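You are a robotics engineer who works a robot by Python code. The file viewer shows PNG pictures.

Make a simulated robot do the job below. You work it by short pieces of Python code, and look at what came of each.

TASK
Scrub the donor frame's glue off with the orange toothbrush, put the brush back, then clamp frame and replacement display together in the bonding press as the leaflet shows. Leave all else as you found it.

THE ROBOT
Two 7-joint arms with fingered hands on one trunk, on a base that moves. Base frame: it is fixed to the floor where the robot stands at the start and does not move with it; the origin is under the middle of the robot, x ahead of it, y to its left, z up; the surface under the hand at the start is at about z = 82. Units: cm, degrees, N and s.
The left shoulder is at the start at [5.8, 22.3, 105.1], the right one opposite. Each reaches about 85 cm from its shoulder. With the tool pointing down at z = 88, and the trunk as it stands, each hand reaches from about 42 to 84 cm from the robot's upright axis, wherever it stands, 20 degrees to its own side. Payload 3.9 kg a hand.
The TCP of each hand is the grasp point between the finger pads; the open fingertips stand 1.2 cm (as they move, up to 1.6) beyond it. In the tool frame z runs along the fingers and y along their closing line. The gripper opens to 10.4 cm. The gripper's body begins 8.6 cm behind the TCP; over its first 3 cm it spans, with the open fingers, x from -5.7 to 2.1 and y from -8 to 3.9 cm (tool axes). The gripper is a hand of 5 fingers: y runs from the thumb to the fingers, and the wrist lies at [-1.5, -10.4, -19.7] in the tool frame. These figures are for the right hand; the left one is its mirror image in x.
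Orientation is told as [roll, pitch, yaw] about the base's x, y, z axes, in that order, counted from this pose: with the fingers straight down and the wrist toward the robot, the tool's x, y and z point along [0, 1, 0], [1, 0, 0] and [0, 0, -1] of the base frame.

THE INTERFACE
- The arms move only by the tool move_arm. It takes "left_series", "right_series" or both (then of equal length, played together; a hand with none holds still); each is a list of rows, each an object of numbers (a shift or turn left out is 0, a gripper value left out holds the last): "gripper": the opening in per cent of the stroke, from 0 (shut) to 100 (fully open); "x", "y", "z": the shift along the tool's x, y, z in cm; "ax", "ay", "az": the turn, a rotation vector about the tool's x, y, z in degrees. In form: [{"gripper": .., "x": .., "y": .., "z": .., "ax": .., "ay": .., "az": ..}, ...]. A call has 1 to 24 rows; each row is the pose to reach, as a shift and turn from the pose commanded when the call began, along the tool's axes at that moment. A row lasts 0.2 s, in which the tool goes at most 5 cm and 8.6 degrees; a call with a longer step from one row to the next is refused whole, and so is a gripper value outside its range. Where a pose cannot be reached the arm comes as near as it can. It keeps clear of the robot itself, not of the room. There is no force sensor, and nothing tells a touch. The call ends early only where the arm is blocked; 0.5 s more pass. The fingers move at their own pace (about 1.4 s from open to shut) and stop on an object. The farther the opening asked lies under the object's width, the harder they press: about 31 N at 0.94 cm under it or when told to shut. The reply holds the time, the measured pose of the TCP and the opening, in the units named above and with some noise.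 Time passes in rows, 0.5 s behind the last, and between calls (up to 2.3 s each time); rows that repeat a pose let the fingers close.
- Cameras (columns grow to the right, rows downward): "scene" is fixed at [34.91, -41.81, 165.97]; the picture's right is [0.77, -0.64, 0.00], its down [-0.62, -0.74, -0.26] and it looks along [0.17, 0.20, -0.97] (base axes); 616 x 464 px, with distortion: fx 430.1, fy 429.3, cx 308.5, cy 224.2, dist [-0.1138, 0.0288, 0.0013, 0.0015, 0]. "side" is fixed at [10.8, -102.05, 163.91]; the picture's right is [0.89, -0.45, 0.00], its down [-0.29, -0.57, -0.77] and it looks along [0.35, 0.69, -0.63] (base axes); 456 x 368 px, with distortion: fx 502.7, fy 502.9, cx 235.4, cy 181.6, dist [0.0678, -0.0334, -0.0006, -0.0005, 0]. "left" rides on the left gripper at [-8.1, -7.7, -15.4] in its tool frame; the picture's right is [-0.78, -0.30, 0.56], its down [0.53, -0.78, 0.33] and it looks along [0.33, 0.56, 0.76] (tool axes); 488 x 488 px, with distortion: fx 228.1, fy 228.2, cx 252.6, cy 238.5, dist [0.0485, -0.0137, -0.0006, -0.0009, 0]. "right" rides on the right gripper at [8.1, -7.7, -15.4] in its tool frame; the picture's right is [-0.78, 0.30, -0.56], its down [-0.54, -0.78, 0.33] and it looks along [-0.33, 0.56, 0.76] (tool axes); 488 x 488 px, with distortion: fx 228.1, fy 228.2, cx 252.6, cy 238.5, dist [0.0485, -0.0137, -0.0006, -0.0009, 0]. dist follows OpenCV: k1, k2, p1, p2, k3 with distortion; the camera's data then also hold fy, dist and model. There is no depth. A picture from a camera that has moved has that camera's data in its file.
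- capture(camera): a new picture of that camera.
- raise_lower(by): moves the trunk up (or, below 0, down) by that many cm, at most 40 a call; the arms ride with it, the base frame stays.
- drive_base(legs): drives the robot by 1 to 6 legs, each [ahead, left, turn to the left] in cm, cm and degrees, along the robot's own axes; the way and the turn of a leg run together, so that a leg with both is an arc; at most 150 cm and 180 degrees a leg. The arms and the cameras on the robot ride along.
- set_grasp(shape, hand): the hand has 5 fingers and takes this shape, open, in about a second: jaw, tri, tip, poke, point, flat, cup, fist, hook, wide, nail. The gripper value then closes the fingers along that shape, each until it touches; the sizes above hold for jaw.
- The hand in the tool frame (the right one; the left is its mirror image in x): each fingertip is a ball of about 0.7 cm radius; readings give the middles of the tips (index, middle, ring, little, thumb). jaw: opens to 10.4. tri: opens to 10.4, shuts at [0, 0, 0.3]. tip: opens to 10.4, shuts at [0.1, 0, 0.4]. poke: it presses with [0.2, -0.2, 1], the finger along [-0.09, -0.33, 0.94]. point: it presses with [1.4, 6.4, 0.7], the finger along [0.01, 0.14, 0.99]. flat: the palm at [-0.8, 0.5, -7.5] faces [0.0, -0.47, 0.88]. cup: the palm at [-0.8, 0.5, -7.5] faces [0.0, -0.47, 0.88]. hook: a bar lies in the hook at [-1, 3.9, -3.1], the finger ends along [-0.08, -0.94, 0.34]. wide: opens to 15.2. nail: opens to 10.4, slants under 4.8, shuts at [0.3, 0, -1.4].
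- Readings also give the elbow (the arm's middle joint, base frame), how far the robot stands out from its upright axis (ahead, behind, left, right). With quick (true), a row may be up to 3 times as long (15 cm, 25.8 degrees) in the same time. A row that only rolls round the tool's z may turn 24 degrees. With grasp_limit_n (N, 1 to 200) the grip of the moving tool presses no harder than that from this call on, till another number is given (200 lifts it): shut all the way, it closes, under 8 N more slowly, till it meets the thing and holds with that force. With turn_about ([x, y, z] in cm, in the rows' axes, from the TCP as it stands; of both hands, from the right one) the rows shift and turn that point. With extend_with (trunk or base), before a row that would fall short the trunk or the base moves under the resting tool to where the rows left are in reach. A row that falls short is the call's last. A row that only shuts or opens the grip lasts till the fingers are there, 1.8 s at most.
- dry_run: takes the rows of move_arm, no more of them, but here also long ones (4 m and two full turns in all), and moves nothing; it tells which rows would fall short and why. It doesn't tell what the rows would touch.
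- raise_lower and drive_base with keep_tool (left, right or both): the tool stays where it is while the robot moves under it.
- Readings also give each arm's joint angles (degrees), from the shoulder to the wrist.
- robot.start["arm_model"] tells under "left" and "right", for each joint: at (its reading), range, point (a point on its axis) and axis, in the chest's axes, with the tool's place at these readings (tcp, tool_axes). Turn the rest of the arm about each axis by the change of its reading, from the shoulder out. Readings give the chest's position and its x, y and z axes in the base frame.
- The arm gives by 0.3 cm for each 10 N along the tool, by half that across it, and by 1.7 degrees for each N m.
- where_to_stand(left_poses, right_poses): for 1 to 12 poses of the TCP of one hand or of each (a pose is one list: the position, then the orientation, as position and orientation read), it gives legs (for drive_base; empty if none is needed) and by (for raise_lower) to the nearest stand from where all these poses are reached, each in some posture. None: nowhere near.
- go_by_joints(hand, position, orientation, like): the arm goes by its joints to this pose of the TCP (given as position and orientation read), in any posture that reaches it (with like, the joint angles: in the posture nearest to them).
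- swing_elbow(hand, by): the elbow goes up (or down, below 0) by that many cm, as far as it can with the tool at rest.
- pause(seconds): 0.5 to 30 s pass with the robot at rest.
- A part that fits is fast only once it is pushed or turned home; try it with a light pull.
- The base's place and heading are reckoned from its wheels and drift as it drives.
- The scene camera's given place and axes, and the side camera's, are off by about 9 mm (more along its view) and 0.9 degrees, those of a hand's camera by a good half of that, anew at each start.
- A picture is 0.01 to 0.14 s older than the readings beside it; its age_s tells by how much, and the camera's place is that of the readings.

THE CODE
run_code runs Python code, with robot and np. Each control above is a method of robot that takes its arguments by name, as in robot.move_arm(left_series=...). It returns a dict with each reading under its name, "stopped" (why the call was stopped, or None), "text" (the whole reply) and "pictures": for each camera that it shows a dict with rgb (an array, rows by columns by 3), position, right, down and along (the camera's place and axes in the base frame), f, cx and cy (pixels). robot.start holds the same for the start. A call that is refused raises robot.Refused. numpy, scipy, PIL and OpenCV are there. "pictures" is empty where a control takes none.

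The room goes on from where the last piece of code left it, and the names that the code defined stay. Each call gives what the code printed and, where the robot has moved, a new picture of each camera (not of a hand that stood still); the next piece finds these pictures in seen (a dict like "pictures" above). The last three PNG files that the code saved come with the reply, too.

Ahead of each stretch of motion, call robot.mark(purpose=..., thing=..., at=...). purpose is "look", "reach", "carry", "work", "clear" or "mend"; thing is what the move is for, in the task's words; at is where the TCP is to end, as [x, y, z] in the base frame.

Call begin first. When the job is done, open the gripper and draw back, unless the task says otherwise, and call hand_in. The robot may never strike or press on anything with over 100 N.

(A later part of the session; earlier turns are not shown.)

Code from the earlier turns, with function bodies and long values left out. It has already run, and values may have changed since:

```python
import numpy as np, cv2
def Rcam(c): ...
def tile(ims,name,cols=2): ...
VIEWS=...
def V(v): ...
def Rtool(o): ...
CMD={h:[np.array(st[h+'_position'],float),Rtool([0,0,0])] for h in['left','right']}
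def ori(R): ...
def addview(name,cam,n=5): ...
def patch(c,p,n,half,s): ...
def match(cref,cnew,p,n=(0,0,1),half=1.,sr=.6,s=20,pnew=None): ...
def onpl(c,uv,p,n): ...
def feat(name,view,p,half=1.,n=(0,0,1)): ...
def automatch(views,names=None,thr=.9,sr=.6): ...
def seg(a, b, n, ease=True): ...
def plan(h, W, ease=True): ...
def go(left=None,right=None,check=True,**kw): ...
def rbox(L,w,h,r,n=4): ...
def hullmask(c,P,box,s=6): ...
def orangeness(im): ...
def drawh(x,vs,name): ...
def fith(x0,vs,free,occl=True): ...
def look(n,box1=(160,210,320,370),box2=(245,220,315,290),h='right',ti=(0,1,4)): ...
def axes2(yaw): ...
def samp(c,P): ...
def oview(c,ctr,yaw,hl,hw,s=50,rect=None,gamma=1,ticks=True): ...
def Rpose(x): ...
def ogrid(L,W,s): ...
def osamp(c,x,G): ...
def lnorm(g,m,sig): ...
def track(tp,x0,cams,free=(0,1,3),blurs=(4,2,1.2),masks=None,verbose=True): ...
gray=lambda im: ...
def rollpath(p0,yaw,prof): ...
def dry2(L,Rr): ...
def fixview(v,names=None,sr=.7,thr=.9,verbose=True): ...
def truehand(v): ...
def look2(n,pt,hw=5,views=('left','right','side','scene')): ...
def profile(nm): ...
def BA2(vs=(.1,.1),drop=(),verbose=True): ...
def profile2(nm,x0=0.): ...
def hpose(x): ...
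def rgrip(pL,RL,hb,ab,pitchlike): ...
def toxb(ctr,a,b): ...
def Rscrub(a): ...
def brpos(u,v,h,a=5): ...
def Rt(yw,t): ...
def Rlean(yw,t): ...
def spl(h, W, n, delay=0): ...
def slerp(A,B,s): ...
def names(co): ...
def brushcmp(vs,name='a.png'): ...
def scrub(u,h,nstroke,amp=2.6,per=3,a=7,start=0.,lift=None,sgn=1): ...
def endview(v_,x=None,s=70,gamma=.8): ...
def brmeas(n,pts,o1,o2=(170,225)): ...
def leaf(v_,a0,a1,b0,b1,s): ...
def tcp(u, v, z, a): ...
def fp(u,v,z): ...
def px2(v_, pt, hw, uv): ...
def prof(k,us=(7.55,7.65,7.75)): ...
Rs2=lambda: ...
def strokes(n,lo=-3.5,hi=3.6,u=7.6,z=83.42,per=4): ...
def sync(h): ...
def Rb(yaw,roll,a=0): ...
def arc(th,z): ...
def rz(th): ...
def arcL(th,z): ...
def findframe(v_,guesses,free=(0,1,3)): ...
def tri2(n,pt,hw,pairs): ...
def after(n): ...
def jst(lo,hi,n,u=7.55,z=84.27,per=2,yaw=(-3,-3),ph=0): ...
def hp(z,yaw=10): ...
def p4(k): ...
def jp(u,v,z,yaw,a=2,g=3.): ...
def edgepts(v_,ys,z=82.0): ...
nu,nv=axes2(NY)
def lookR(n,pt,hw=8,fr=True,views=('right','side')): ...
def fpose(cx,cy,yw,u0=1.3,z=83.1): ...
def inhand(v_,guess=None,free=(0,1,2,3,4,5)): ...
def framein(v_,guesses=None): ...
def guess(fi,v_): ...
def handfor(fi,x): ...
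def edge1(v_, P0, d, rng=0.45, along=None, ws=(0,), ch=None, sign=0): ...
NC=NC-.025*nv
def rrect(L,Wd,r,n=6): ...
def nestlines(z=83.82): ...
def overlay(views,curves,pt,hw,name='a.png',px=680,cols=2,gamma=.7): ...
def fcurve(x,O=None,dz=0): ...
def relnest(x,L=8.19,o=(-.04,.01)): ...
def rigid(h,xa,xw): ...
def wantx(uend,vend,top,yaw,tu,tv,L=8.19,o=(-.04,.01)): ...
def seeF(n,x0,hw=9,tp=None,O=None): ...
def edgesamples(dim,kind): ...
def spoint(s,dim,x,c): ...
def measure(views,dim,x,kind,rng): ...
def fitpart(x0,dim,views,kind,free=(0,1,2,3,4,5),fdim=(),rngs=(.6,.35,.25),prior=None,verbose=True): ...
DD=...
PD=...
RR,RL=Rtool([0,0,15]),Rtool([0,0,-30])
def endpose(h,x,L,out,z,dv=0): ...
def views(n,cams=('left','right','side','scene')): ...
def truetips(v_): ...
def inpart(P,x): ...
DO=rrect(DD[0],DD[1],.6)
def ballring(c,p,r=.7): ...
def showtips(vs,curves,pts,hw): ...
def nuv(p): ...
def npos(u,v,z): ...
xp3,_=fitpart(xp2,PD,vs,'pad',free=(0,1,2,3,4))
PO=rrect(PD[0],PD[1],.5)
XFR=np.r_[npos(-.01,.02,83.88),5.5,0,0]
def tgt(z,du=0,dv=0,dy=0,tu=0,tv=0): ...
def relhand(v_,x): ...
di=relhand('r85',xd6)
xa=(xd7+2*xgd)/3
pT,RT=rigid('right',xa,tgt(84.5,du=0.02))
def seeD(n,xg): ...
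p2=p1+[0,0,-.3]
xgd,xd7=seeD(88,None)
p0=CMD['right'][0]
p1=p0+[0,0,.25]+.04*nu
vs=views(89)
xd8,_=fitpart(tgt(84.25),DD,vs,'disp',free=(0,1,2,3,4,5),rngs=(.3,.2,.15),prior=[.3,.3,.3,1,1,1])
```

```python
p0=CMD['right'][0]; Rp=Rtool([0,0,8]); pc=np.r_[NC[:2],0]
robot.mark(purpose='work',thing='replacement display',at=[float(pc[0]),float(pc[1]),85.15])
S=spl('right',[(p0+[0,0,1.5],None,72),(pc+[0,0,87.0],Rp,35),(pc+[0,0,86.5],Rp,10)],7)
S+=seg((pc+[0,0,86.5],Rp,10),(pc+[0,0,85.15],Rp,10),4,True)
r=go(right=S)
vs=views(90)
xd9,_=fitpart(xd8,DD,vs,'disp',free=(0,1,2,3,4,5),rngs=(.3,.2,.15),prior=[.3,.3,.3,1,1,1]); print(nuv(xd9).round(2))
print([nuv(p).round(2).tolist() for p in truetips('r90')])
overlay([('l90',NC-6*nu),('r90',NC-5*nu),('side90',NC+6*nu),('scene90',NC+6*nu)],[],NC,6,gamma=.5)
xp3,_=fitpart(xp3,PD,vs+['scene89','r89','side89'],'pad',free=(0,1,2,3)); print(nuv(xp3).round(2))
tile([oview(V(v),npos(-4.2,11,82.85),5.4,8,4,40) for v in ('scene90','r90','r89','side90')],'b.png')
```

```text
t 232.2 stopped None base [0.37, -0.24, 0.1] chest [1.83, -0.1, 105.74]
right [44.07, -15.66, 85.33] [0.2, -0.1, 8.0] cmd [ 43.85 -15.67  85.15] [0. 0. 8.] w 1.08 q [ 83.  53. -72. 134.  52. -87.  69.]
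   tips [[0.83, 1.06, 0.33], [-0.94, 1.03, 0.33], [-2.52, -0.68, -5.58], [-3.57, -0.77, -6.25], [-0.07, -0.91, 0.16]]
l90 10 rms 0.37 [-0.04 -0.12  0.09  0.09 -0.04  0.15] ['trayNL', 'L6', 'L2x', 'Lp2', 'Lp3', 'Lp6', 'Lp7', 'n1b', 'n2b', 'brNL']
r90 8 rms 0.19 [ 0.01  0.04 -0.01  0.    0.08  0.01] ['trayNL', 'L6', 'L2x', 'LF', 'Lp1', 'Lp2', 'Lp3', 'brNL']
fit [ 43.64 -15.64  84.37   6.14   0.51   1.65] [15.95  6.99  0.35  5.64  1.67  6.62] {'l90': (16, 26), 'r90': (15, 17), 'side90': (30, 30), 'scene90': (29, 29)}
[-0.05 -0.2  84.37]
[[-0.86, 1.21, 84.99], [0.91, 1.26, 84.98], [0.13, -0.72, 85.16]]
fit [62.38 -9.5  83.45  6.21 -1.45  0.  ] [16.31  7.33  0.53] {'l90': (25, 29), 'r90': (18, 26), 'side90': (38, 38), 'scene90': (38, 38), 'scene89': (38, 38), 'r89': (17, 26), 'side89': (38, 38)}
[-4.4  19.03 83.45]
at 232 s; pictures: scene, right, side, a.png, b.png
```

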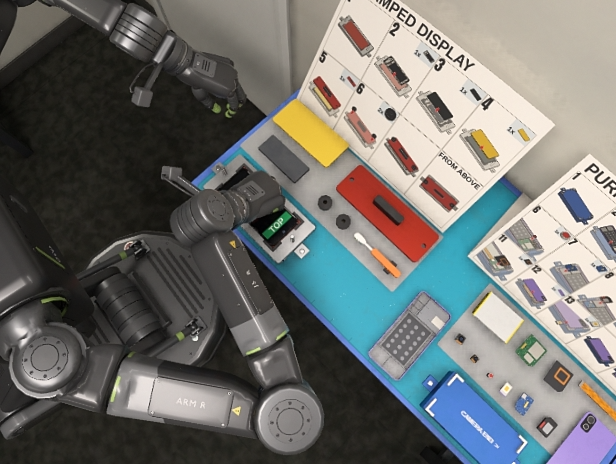

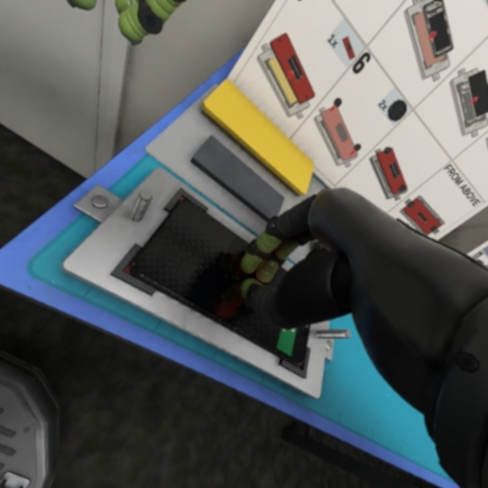

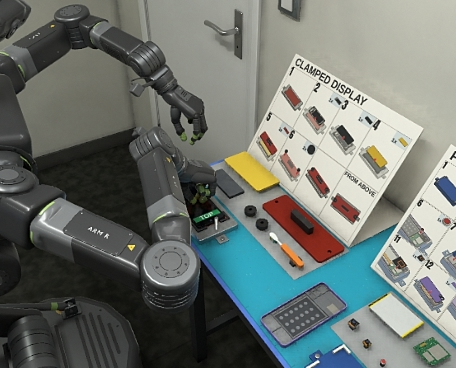

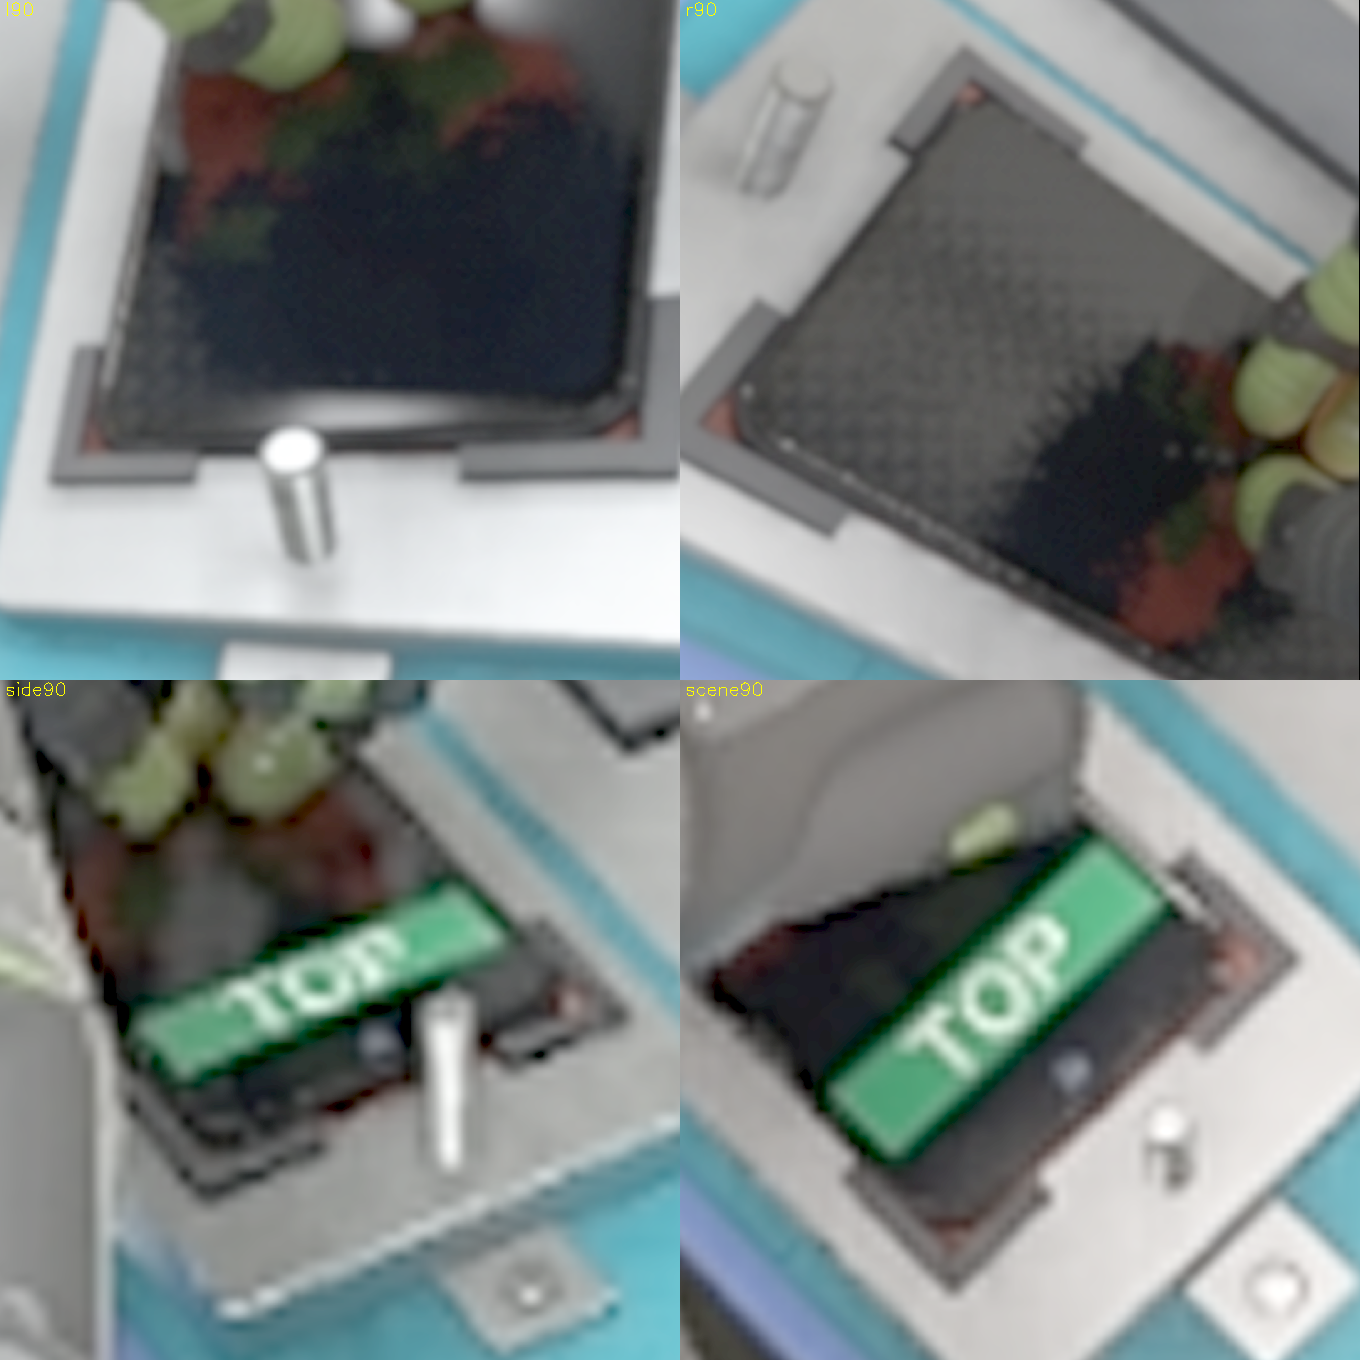

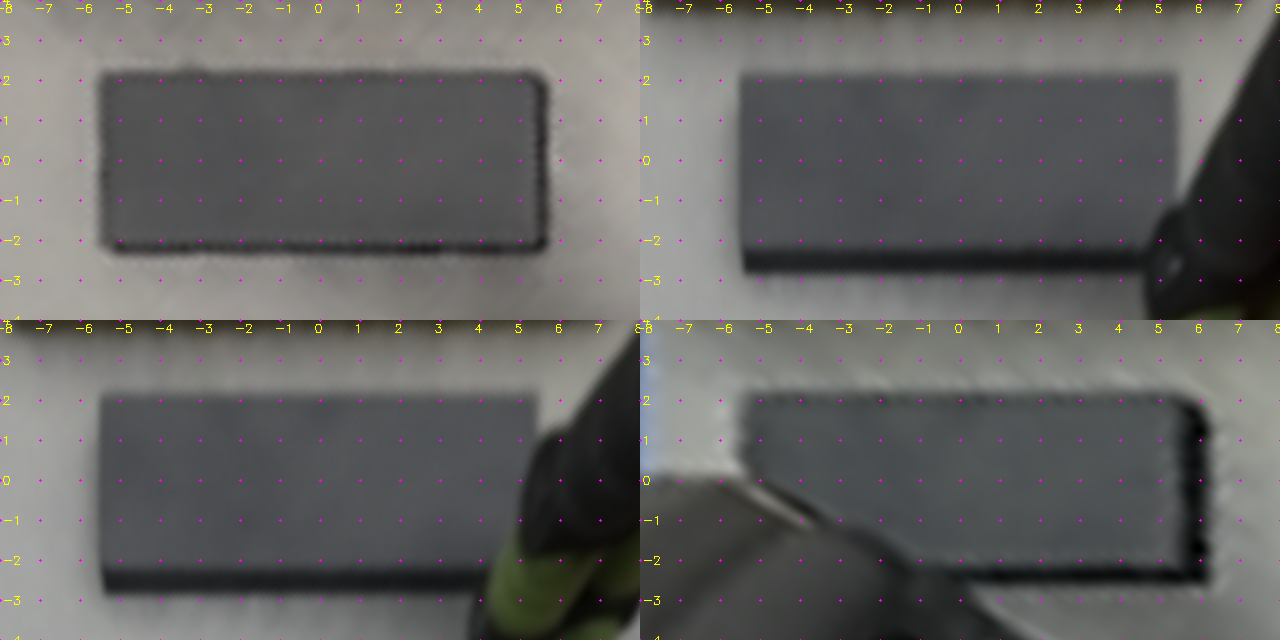

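```python
_es=edgesamples
def edgesamples(dim,kind):
    S=_es(dim,'disp' if kind=='band' else kind)
    return [s for s in S if s[0]=='g'] if kind=='band' else S
for n in (88,89,90):
    for vv in ([f'scene{n}'],[f'side{n}'],[f'l{n}']):
        x,_=fitpart(tgt(84.2 if n>88 else 84.4),DD,vv,'band',free=(0,1,3),rngs=(.4,.25),prior=[1,1,1,3,1,1],verbose=False); 
        b=x[:3]+Rpose(x)@[5.64,0,0]; print(vv,'band centre',(nuv(b)-[5.64,0,0]).round(2)[:2],'yaw',x[3].round(1),len(fitpart.M[0]))
ims=[oview(V(v),npos(0,0,84.2),5.4,9,4.6,38,gamma=.5,ticks=False,rect=(15.95,7)) for v in ('l89','l90','r89','r90','scene89','scene90')]
tile(ims,'a.png')
```

```text
['scene88'] band centre [-0.08 -0.  ] yaw 5.4 18
['side88'] band centre [-0.04 -0.  ] yaw 6.6 18
['l88'] band centre [-0.05  0.02] yaw 5.0 14
['scene89'] band centre [-0.02 -0.  ] yaw 5.7 18
['side89'] band centre [ 0.03 -0.04] yaw 6.0 17
['l89'] band centre [-0.03  0.01] yaw 5.8 14
['scene90'] band centre [-0.06 -0.09] yaw 5.5 18
['side90'] band centre [-0.01 -0.12] yaw 5.8 17
['l90'] band centre [-0.07 -0.08] yaw 6.0 8
at 232 s; pictures: a.png
```

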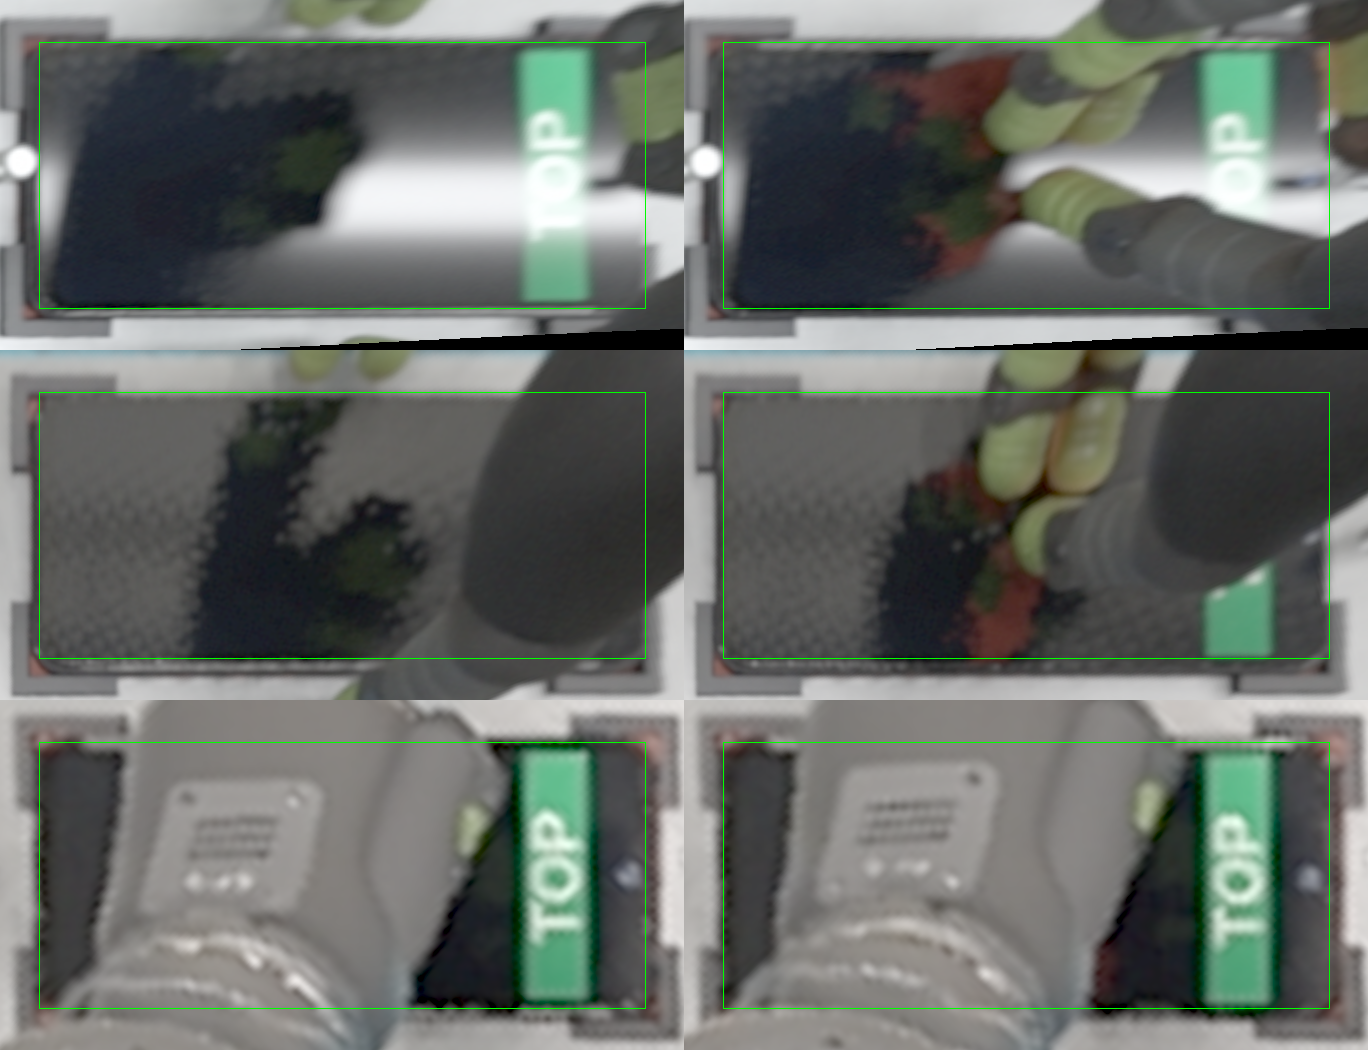

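```python
p0=CMD['right'][0]; p1=p0+.12*nv+.03*nu; p2=p1+[0,0,-.3]
robot.mark(purpose='work',thing='replacement display',at=[float(a) for a in p2])
r=go(right=plan('right',[(p1,None,None,2),(p2,None,None,3)]))
vs=views(91)
def band(n,z=84.2):
    for vv in ([f'scene{n}'],[f'side{n}'],[f'l{n}'],[f'r{n}']):
        if vv[0] not in VIEWS: continue
        try:
            x,_=fitpart(tgt(z),DD,vv,'band',free=(0,1,3),rngs=(.4,.25),prior=[1,1,1,3,1,1],verbose=False); 
            b=x[:3]+Rpose(x)@[5.64,0,0]; print(vv,'band centre',(nuv(b)-[5.64,0,0]).round(2)[:2],'yaw',x[3].round(1),len(fitpart.M[0]))
        except Exception as e: print(vv,e)
band(91); print([nuv(p).round(2).tolist() for p in truetips('r91')])
ims=[oview(V(v),npos(0,0,84.2),5.4,9,4.6,38,gamma=.5,ticks=False,rect=(15.95,7)) for v in ('l89','l91','r89','r91','scene89','scene91')]
tile(ims,'a.png')
```

```text
t 233.3 stopped None base [0.37, -0.23, 0.1] chest [1.77, -0.07, 105.75]
right [44.09, -15.61, 85.48] [0.2, -0.4, 8.1] cmd [ 43.97 -15.69  84.85] [0. 0. 8.] w 1.08 q [ 83.  53. -72. 134.  52. -87.  69.]
   tips [[0.81, 1.19, 0.39], [-0.9, 1.24, 0.38], [-2.57, -0.65, -5.46], [-3.73, -0.82, -6.23], [0.03, -1.26, 0.32]]
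l91 9 rms 0.54 [-0.05 -0.11  0.07  0.07 -0.03  0.14] ['trayNL', 'L6', 'L2x', 'Lp2', 'Lp3', 'Lp6', 'Lp7', 'n1b', 'brNL']
r91 8 rms 0.21 [ 0.03  0.1  -0.07 -0.03  0.01  0.15] ['trayNL', 'L6', 'L2x', 'LF', 'Lp1', 'Lp2', 'Lp3', 'brNL']
['scene91'] band centre [-0.05 -0.09] yaw 5.5 18
['side91'] band centre [-0.  -0.1] yaw 6.1 17
['l91'] band centre [-0.07 -0.09] yaw 5.9 8
['r91'] band centre [-0.07 -0.14] yaw 5.8 6
[[-0.85, 1.31, 85.15], [0.85, 1.44, 85.15], [0.05, -1.1, 85.2]]
at 233 s; pictures: scene, side, a.png
```

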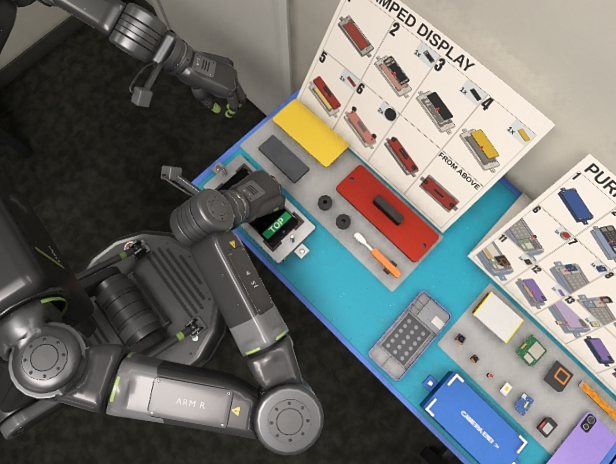

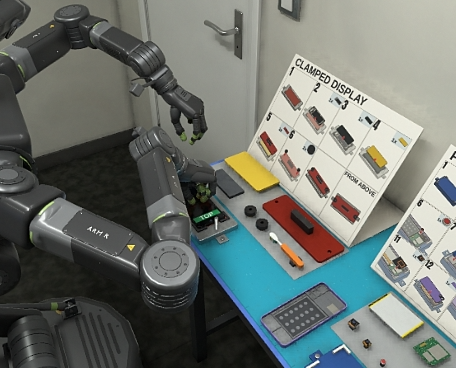

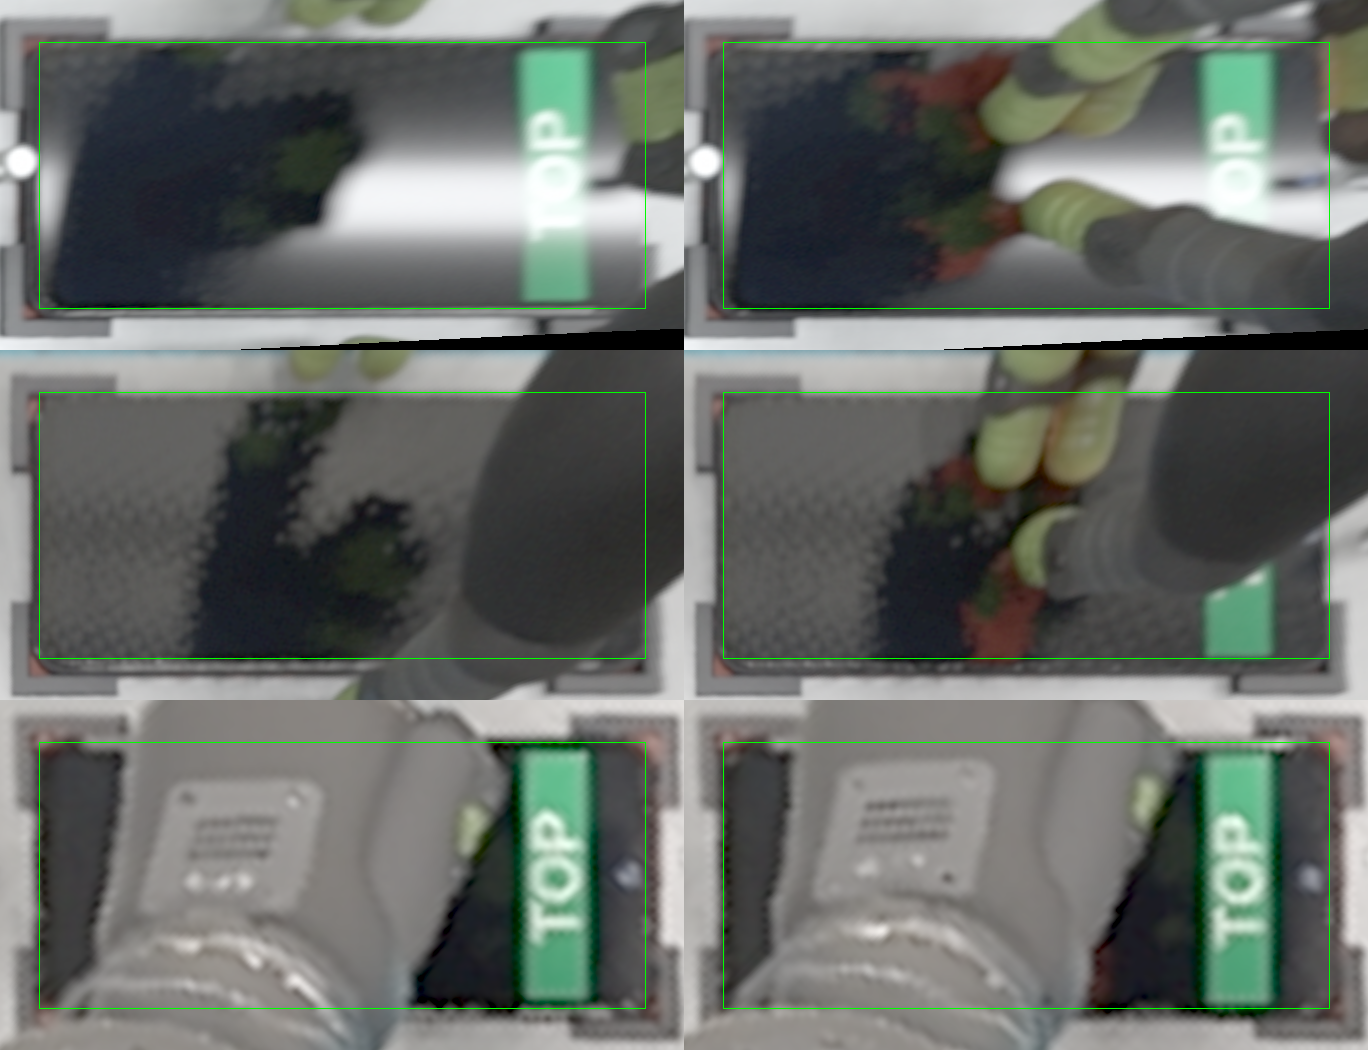

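```python
def sideview(v_,plane_u,v0,v1,z0,z1,s=70):
    A,B=np.meshgrid(np.arange(v0,v1,1/s),np.arange(z1,z0,-1/s)); G=np.r_[NC[:2],0]+plane_u*nu+A[...,None]*nv+B[...,None]*np.array([0,0,1.])
    im,ok=samp(V(v_),G); im=(255*(np.clip(im,0,255)/255)**.6).astype(np.uint8).copy()
    for a in range(int(np.ceil(v0)),int(v1)+1):
        cv2.putText(im,str(a),(int((a-v0)*s)-6,12),0,.45,(255,0,0),1)
        for b in range(int(np.ceil(z0)),int(z1)+1): cv2.circle(im,(int((a-v0)*s),int((z1-b)*s)),2,(255,0,255),-1)
    for b in range(int(np.ceil(z0)),int(z1)+1): cv2.putText(im,str(b),(2,int((z1-b)*s)+4),0,.45,(255,0,0),1)
    return im
tile([sideview('l83',-5.05,12,21,81.5,92.5),sideview('r83',-5.05,12,21,81.5,92.5)],'a.png')
```

```text
at 233 s; pictures: a.png
```

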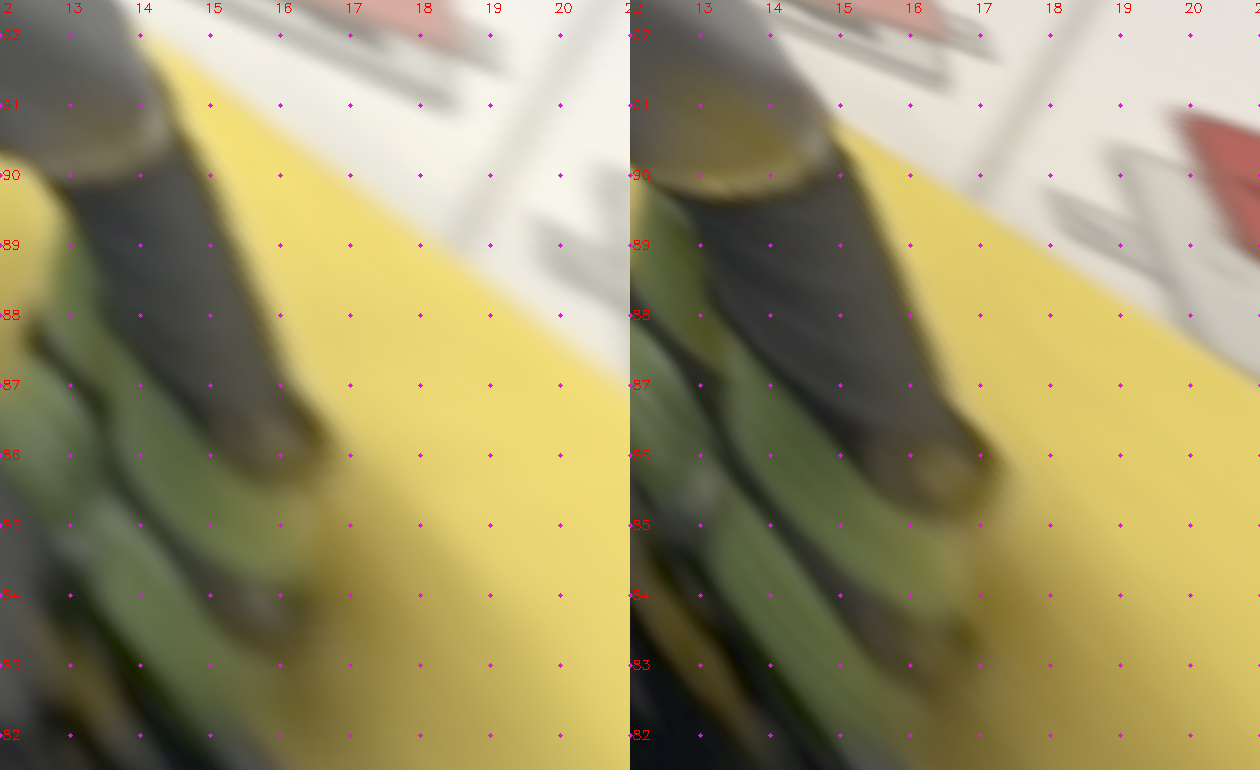

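```python
TI={'right':np.array([.82,1.2,.42]),'left':np.array([-.92,1.22,.44])}
xp3[2]=83.38; xp3[4]=0
pr_=endpose('right',xp3,PD[0],.5,85.0,-.2); pl_=endpose('left',xp3,PD[0],.5,85.0,-.2); print(pr_.round(2),pl_.round(2))
robot.mark(purpose='reach',thing='yellow pad',at=[float(a) for a in pr_])
p0=CMD['right'][0]
Sr=spl('right',[(p0+[0,0,2.6],None,None),((p0+pr_)/2+[0,0,3.2],slerp(CMD['right'][1],RR,.6),None),(pr_+[-.8,0,1.4],RR,None),(pr_,RR,10)],12)
Sl=spl('left',[(pl_+[-2,1,2.2],slerp(CMD['left'][1],RL,.8),None),(pl_,RL,10)],9,delay=3)
r=go(left=Sl,right=Sr)
vs=views(92)
xp4,_=fitpart(xp3,PD,vs,'pad',free=(0,1,2,3)); print(nuv(xp4).round(2))
for v_ in vs[:2]: print(v_,inpart(truetips(v_),xp4))
band(92)
ims=[oview(V(v),npos(0,0,84.2),5.4,9,4.6,38,gamma=.5,ticks=False,rect=(15.95,7)) for v in ('l92','r92','scene92','side92')]
tile(ims,'a.png')
```

```text
[ 62.24 -19.92  85.42] [60.57  1.18 85.44]
t 236.2 stopped None base [0.37, -0.23, 0.1] chest [2.0, -0.07, 105.9]
left [60.64, 1.0, 85.55] [0.3, -0.1, -30.0] cmd [60.57  1.18 85.44] [  0.   0. -30.] w 1.16 q [104.  24. -96.  87.  71. -56.  41.]
   tips [[-0.94, 1.26, 0.46], [0.88, 1.17, 0.45], [2.49, -0.66, -5.44], [3.81, -0.82, -6.12], [0.03, -1.29, 0.36]]
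right [62.44, -20.07, 85.51] [0.2, 0.0, 14.8] cmd [ 62.24 -19.92  85.42] [ 0.  0. 15.] w 1.28 q [ 87.  44. -71.  91.  62. -68.  32.]
   tips [[0.88, 1.2, 0.44], [-0.9, 1.24, 0.38], [-2.57, -0.65, -5.46], [-3.73, -0.82, -6.23], [0.02, -1.44, 0.3]]
l92 2 rms 0.06 [-0.01 -0.01  0.25  0.03  0.01  0.01] ['Lp3', 'L5']
r92 5 rms 0.19 [-0.04  0.07 -0.08 -0.12  0.13  0.07] ['L6', 'L2x', 'n1b', 'n2b', 'hR2']
fit [62.53 -9.52 83.33  6.29  0.    0.  ] [16.31  7.33  0.53] {'l92': (20, 38), 'r92': (21, 36), 'side92': (7, 8), 'scene92': (12, 19)}
[-4.36 19.18 83.33]
l92 [[-9.16, -0.09, 1.58], [-10.68, 0.91, 1.6], [-11.45, -1.58, 1.68]]
r92 [[9.37, -0.29, 1.74], [11.12, 0.02, 1.79], [10.62, -2.77, 1.88]]
['scene92'] band centre [-0.04 -0.09] yaw 5.4 18
['side92'] band centre [-0.01  0.03] yaw 5.5 0
['l92'] band centre [-0.01  0.03] yaw 5.5 0
['r92'] band centre [-0.01  0.03] yaw 5.5 0
at 236 s; pictures: scene, right, left, side, a.png
```

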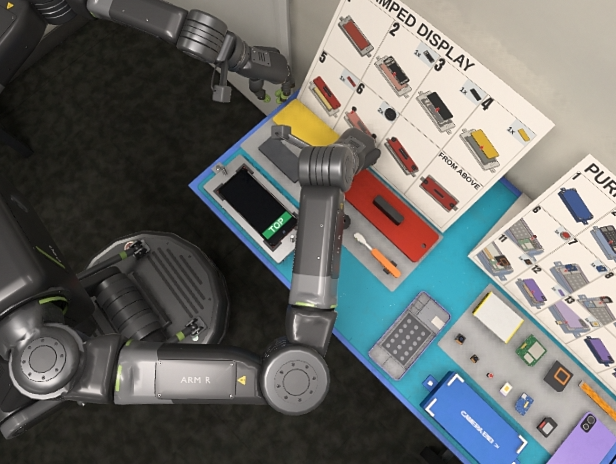

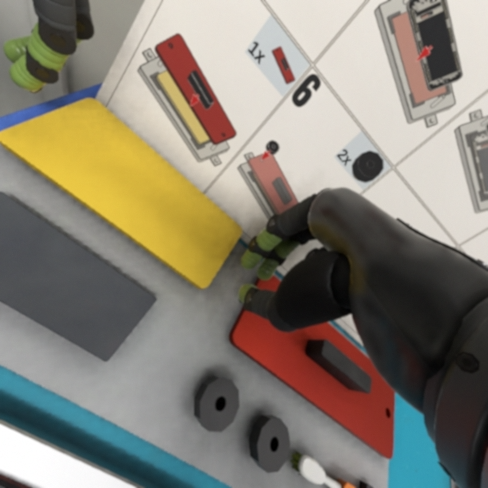

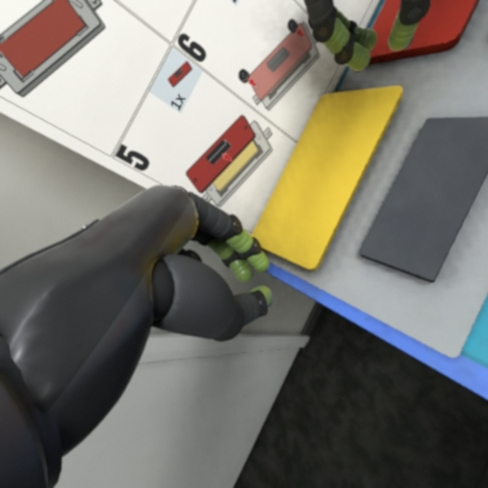

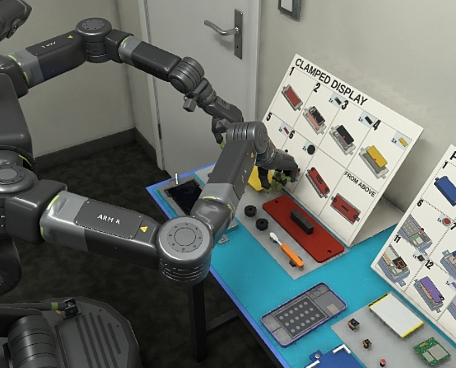

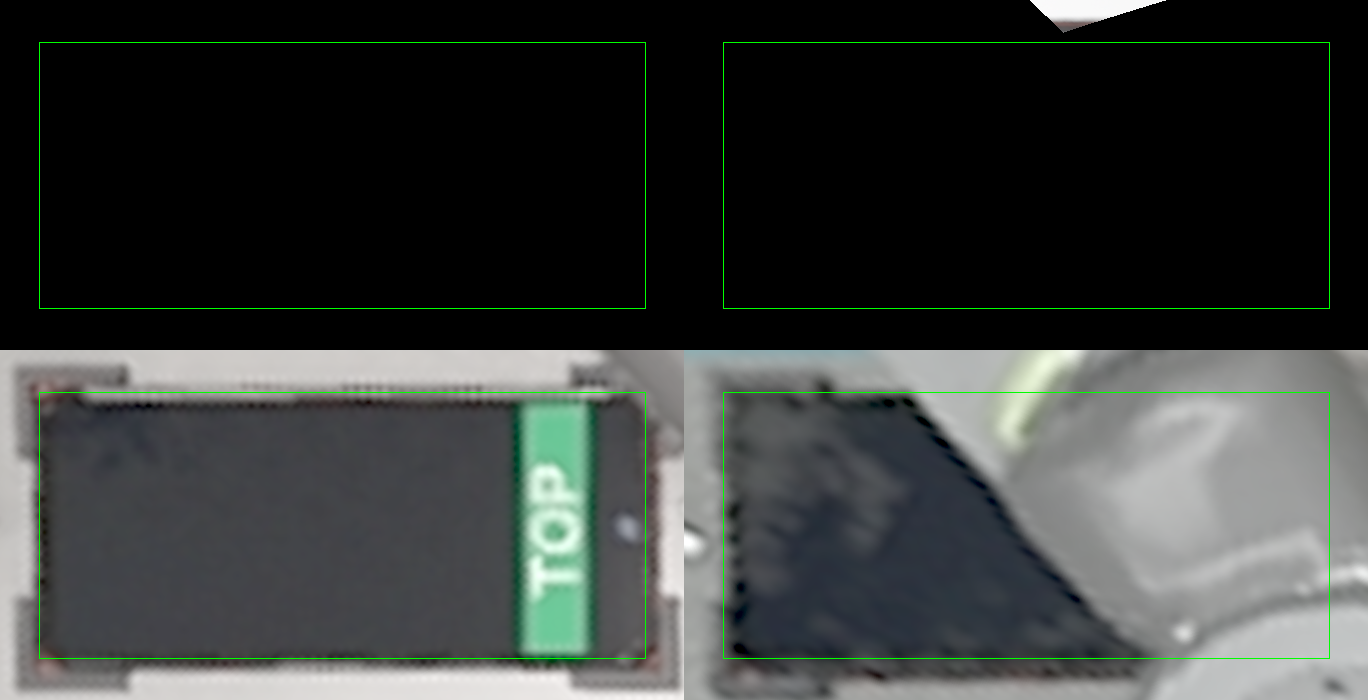

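```python
pr0,pl0=CMD['right'][0],CMD['left'][0]
pr1=pr0+[0,0,-1.72]; pl1=pl0-.1*nu+[0,0,-1.68]; pr2=pr1-.62*nu; pl2=pl1+.55*nu
robot.mark(purpose='reach',thing='yellow pad',at=[float(a) for a in pr2])
r=go(left=plan('left',[(pl1,None,None,4),(pl2,None,None,2)]),right=plan('right',[(pr1,None,None,4),(pr2,None,None,2)]))
vs=views(93,('left','right'))
xp4,_=fitpart(xp4,PD,vs,'pad',free=(0,1,2,3)); print(nuv(xp4).round(2))
for v_ in vs[:2]: print(v_,inpart(truetips(v_),xp4))
eL,eR=xp4[:3]-8*nu,xp4[:3]+8*nu
showtips(vs,[(fcurve(xp4,PO),(0,255,0))],[('l93',eL),('l93',eR),('r93',eL),('r93',eR)],5)
```

```text
t 238.4 stopped None base [0.37, -0.23, 0.1] chest [1.98, -0.06, 105.9]
left [60.67, 0.78, 83.83] [0.3, -0.1, -30.0] cmd [60.61  0.74 83.76] [  0.   0. -30.] w 1.16 q [102.  23. -96.  86.  68. -55.  42.]
   tips [[-0.8, 1.2, 0.38], [0.88, 1.17, 0.45], [2.49, -0.66, -5.44], [3.81, -0.82, -6.12], [0.03, -1.29, 0.36]]
right [62.34, -19.27, 83.69] [0.2, 0.0, 14.6] cmd [ 62.19 -19.31  83.7 ] [ 0.  0. 15.] w 1.28 q [ 85.  43. -72.  92.  60. -67.  34.]
   tips [[0.88, 1.2, 0.44], [-0.9, 1.24, 0.38], [-2.57, -0.65, -5.46], [-3.73, -0.82, -6.23], [0.02, -1.44, 0.3]]
l93 1 rms 0.02 [ 0.09  0.03  0.06  0.02 -0.03 -0.  ] ['L5']
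r93 5 rms 0.18 [-0.03  0.12  0.11 -0.18  0.06 -0.04] ['L6', 'L2x', 'n1b', 'hR2', 'n2b']
fit [62.47 -9.49 83.3   6.07  0.    0.  ] [16.31  7.33  0.53] {'l93': (26, 32), 'r93': (19, 35)}
[-4.4  19.12 83.3 ]
l93 [[-9.04, -0.24, 0.04], [-10.42, 0.73, -0.03], [-11.18, -1.76, 0.06]]
r93 [[8.69, -0.09, -0.18], [10.45, 0.21, -0.13], [9.94, -2.57, -0.05]]
at 238 s; pictures: scene, right, left, side, a.png
```

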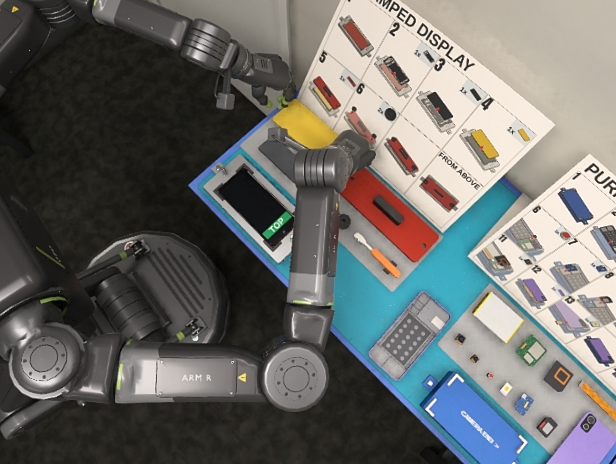

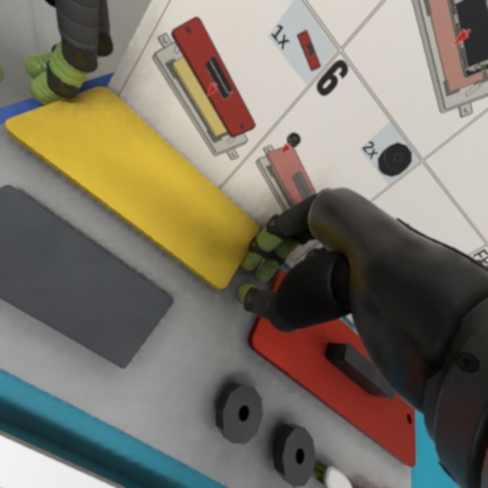

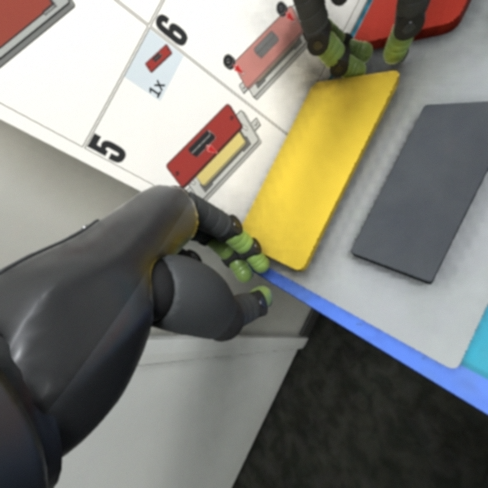

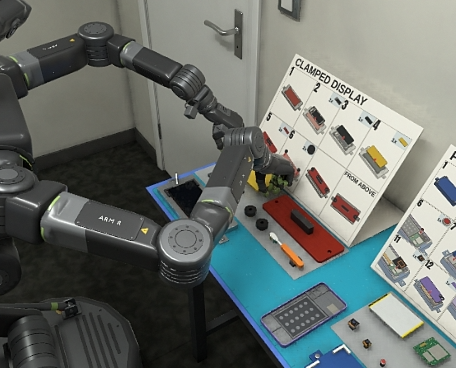

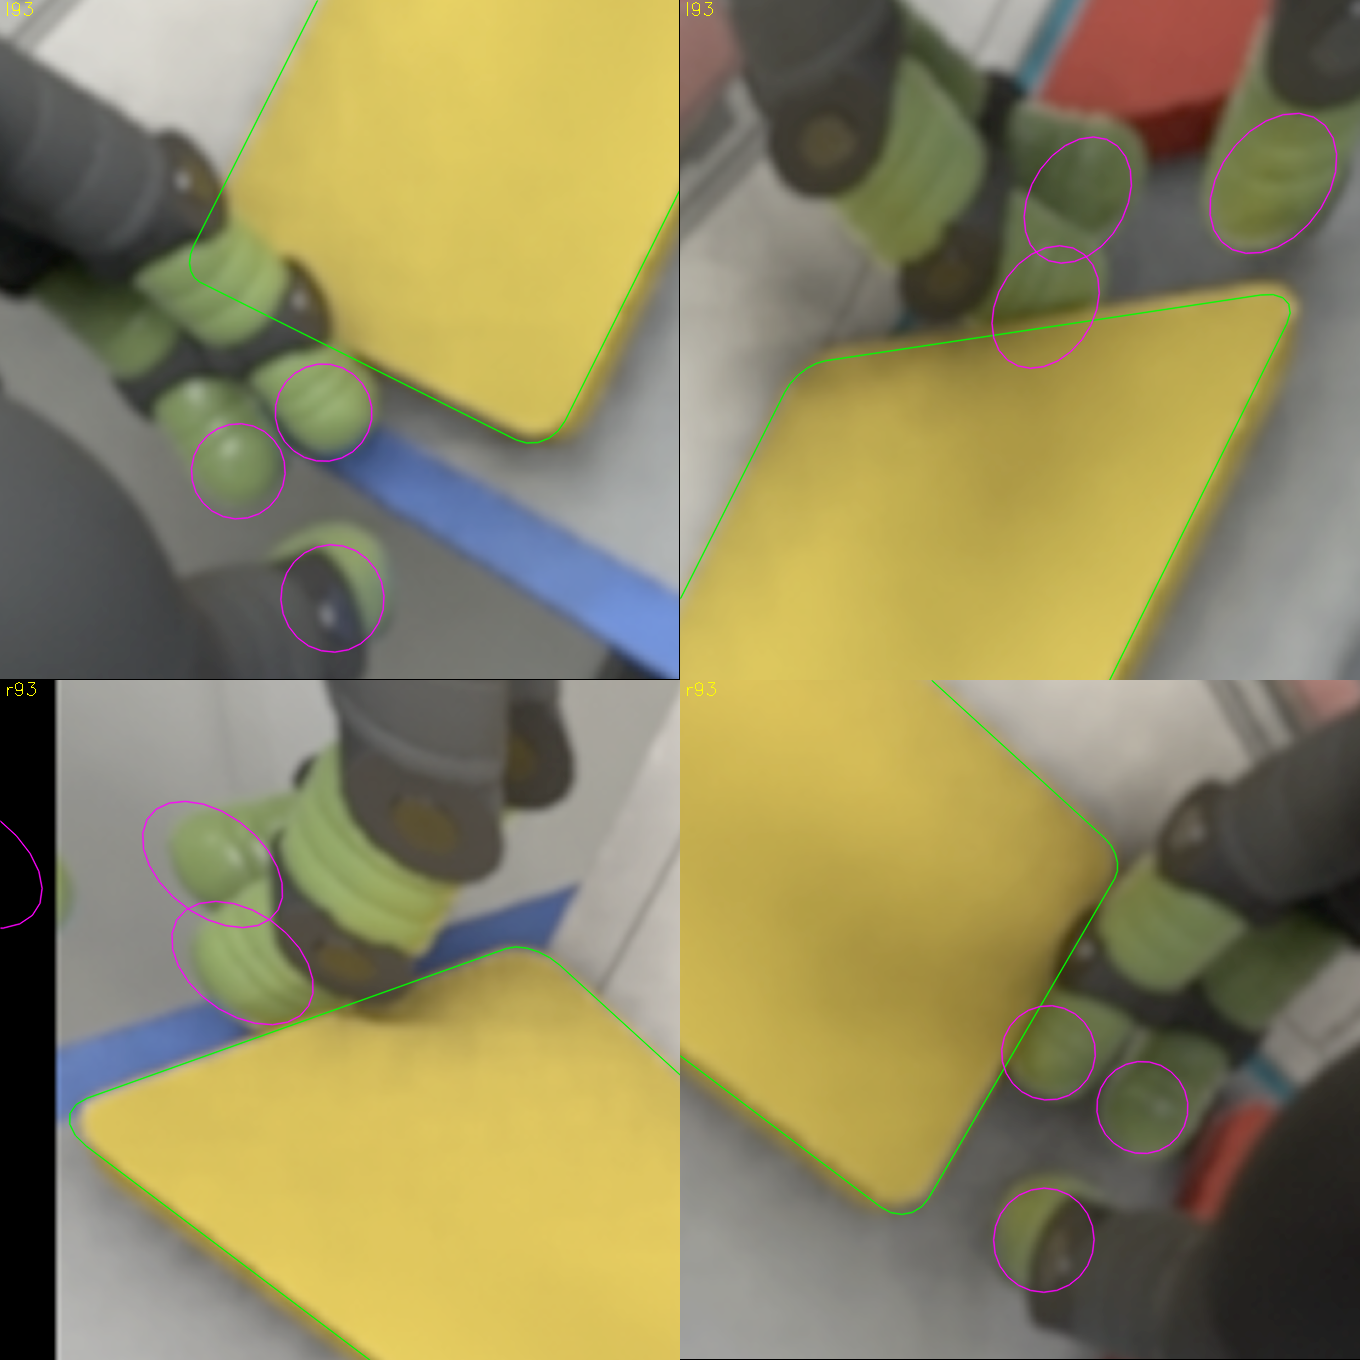

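```python
pr0,pl0=CMD['right'][0],CMD['left'][0]
pr1=pr0-.17*nu; pl1=pl0+.22*nu; pr2=pr1-1.95*nv; pl2=pl1-1.75*nv
robot.mark(purpose='work',thing='yellow pad',at=[float(a) for a in pr2])
r=go(left=plan('left',[(pl1,None,None,1),(pl2,None,None,6)]),right=plan('right',[(pr1,None,None,1),(pr2,None,None,6)]))
vs=views(94,('left','right'))
xg=xp4.copy(); xg[:3]-=1.7*nv; xg[3]=5.4
xp5,_=fitpart(xg,PD,vs,'pad',free=(0,1,2,3,4)); print(nuv(xp5).round(2))
for v_ in vs[:2]: print(v_,inpart(truetips(v_),xp5))
showtips(vs,[(fcurve(xp5,PO),(0,255,0))],[('l94',xp5[:3]),('r94',xp5[:3])],11)
```

```text
t 240.2 stopped None base [0.37, -0.23, 0.1] chest [1.95, -0.06, 105.91]
left [58.99, 0.62, 83.88] [0.5, -0.1, -29.6] cmd [58.89  0.35 83.76] [  0.   0. -30.] w 1.12 q [102.  24. -96.  90.  66. -56.  46.]
   tips [[-0.8, 1.2, 0.38], [0.88, 1.17, 0.45], [2.49, -0.66, -5.44], [3.81, -0.82, -6.12], [0.03, -1.29, 0.36]]
right [60.29, -19.18, 83.77] [0.1, 0.1, 14.5] cmd [ 60.23 -19.32  83.7 ] [ 0.  0. 15.] w 1.23 q [ 84.  46. -72.  97.  59. -68.  37.]
   tips [[0.9, 1.31, 0.46], [-0.9, 1.24, 0.38], [-2.57, -0.65, -5.46], [-3.73, -0.82, -6.23], [0.02, -1.3, 0.39]]
l94 3 rms 0.32 [ 0.09 -0.14  0.1   0.52  0.06  0.04] ['trayNL', 'L5', 'hL2']
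r94 4 rms 0.13 [-0.04  0.01 -0.06 -0.05  0.06  0.07] ['L2x', 'n1b', 'n2b', 'L6']
fit [60.82 -9.6  83.32  4.92  0.02  0.  ] [16.31  7.33  0.53] {'l94': (29, 35), 'r94': (30, 34)}
[-4.44 17.47 83.32]
l94 [[-8.99, -0.42, 0.07], [-10.4, 0.5, 0.02], [-11.07, -2.01, 0.11]]
r94 [[8.33, -0.27, 0.0], [10.11, -0.03, 0.08], [9.63, -2.69, 0.08]]
at 240 s; pictures: scene, right, left, side, a.png
```

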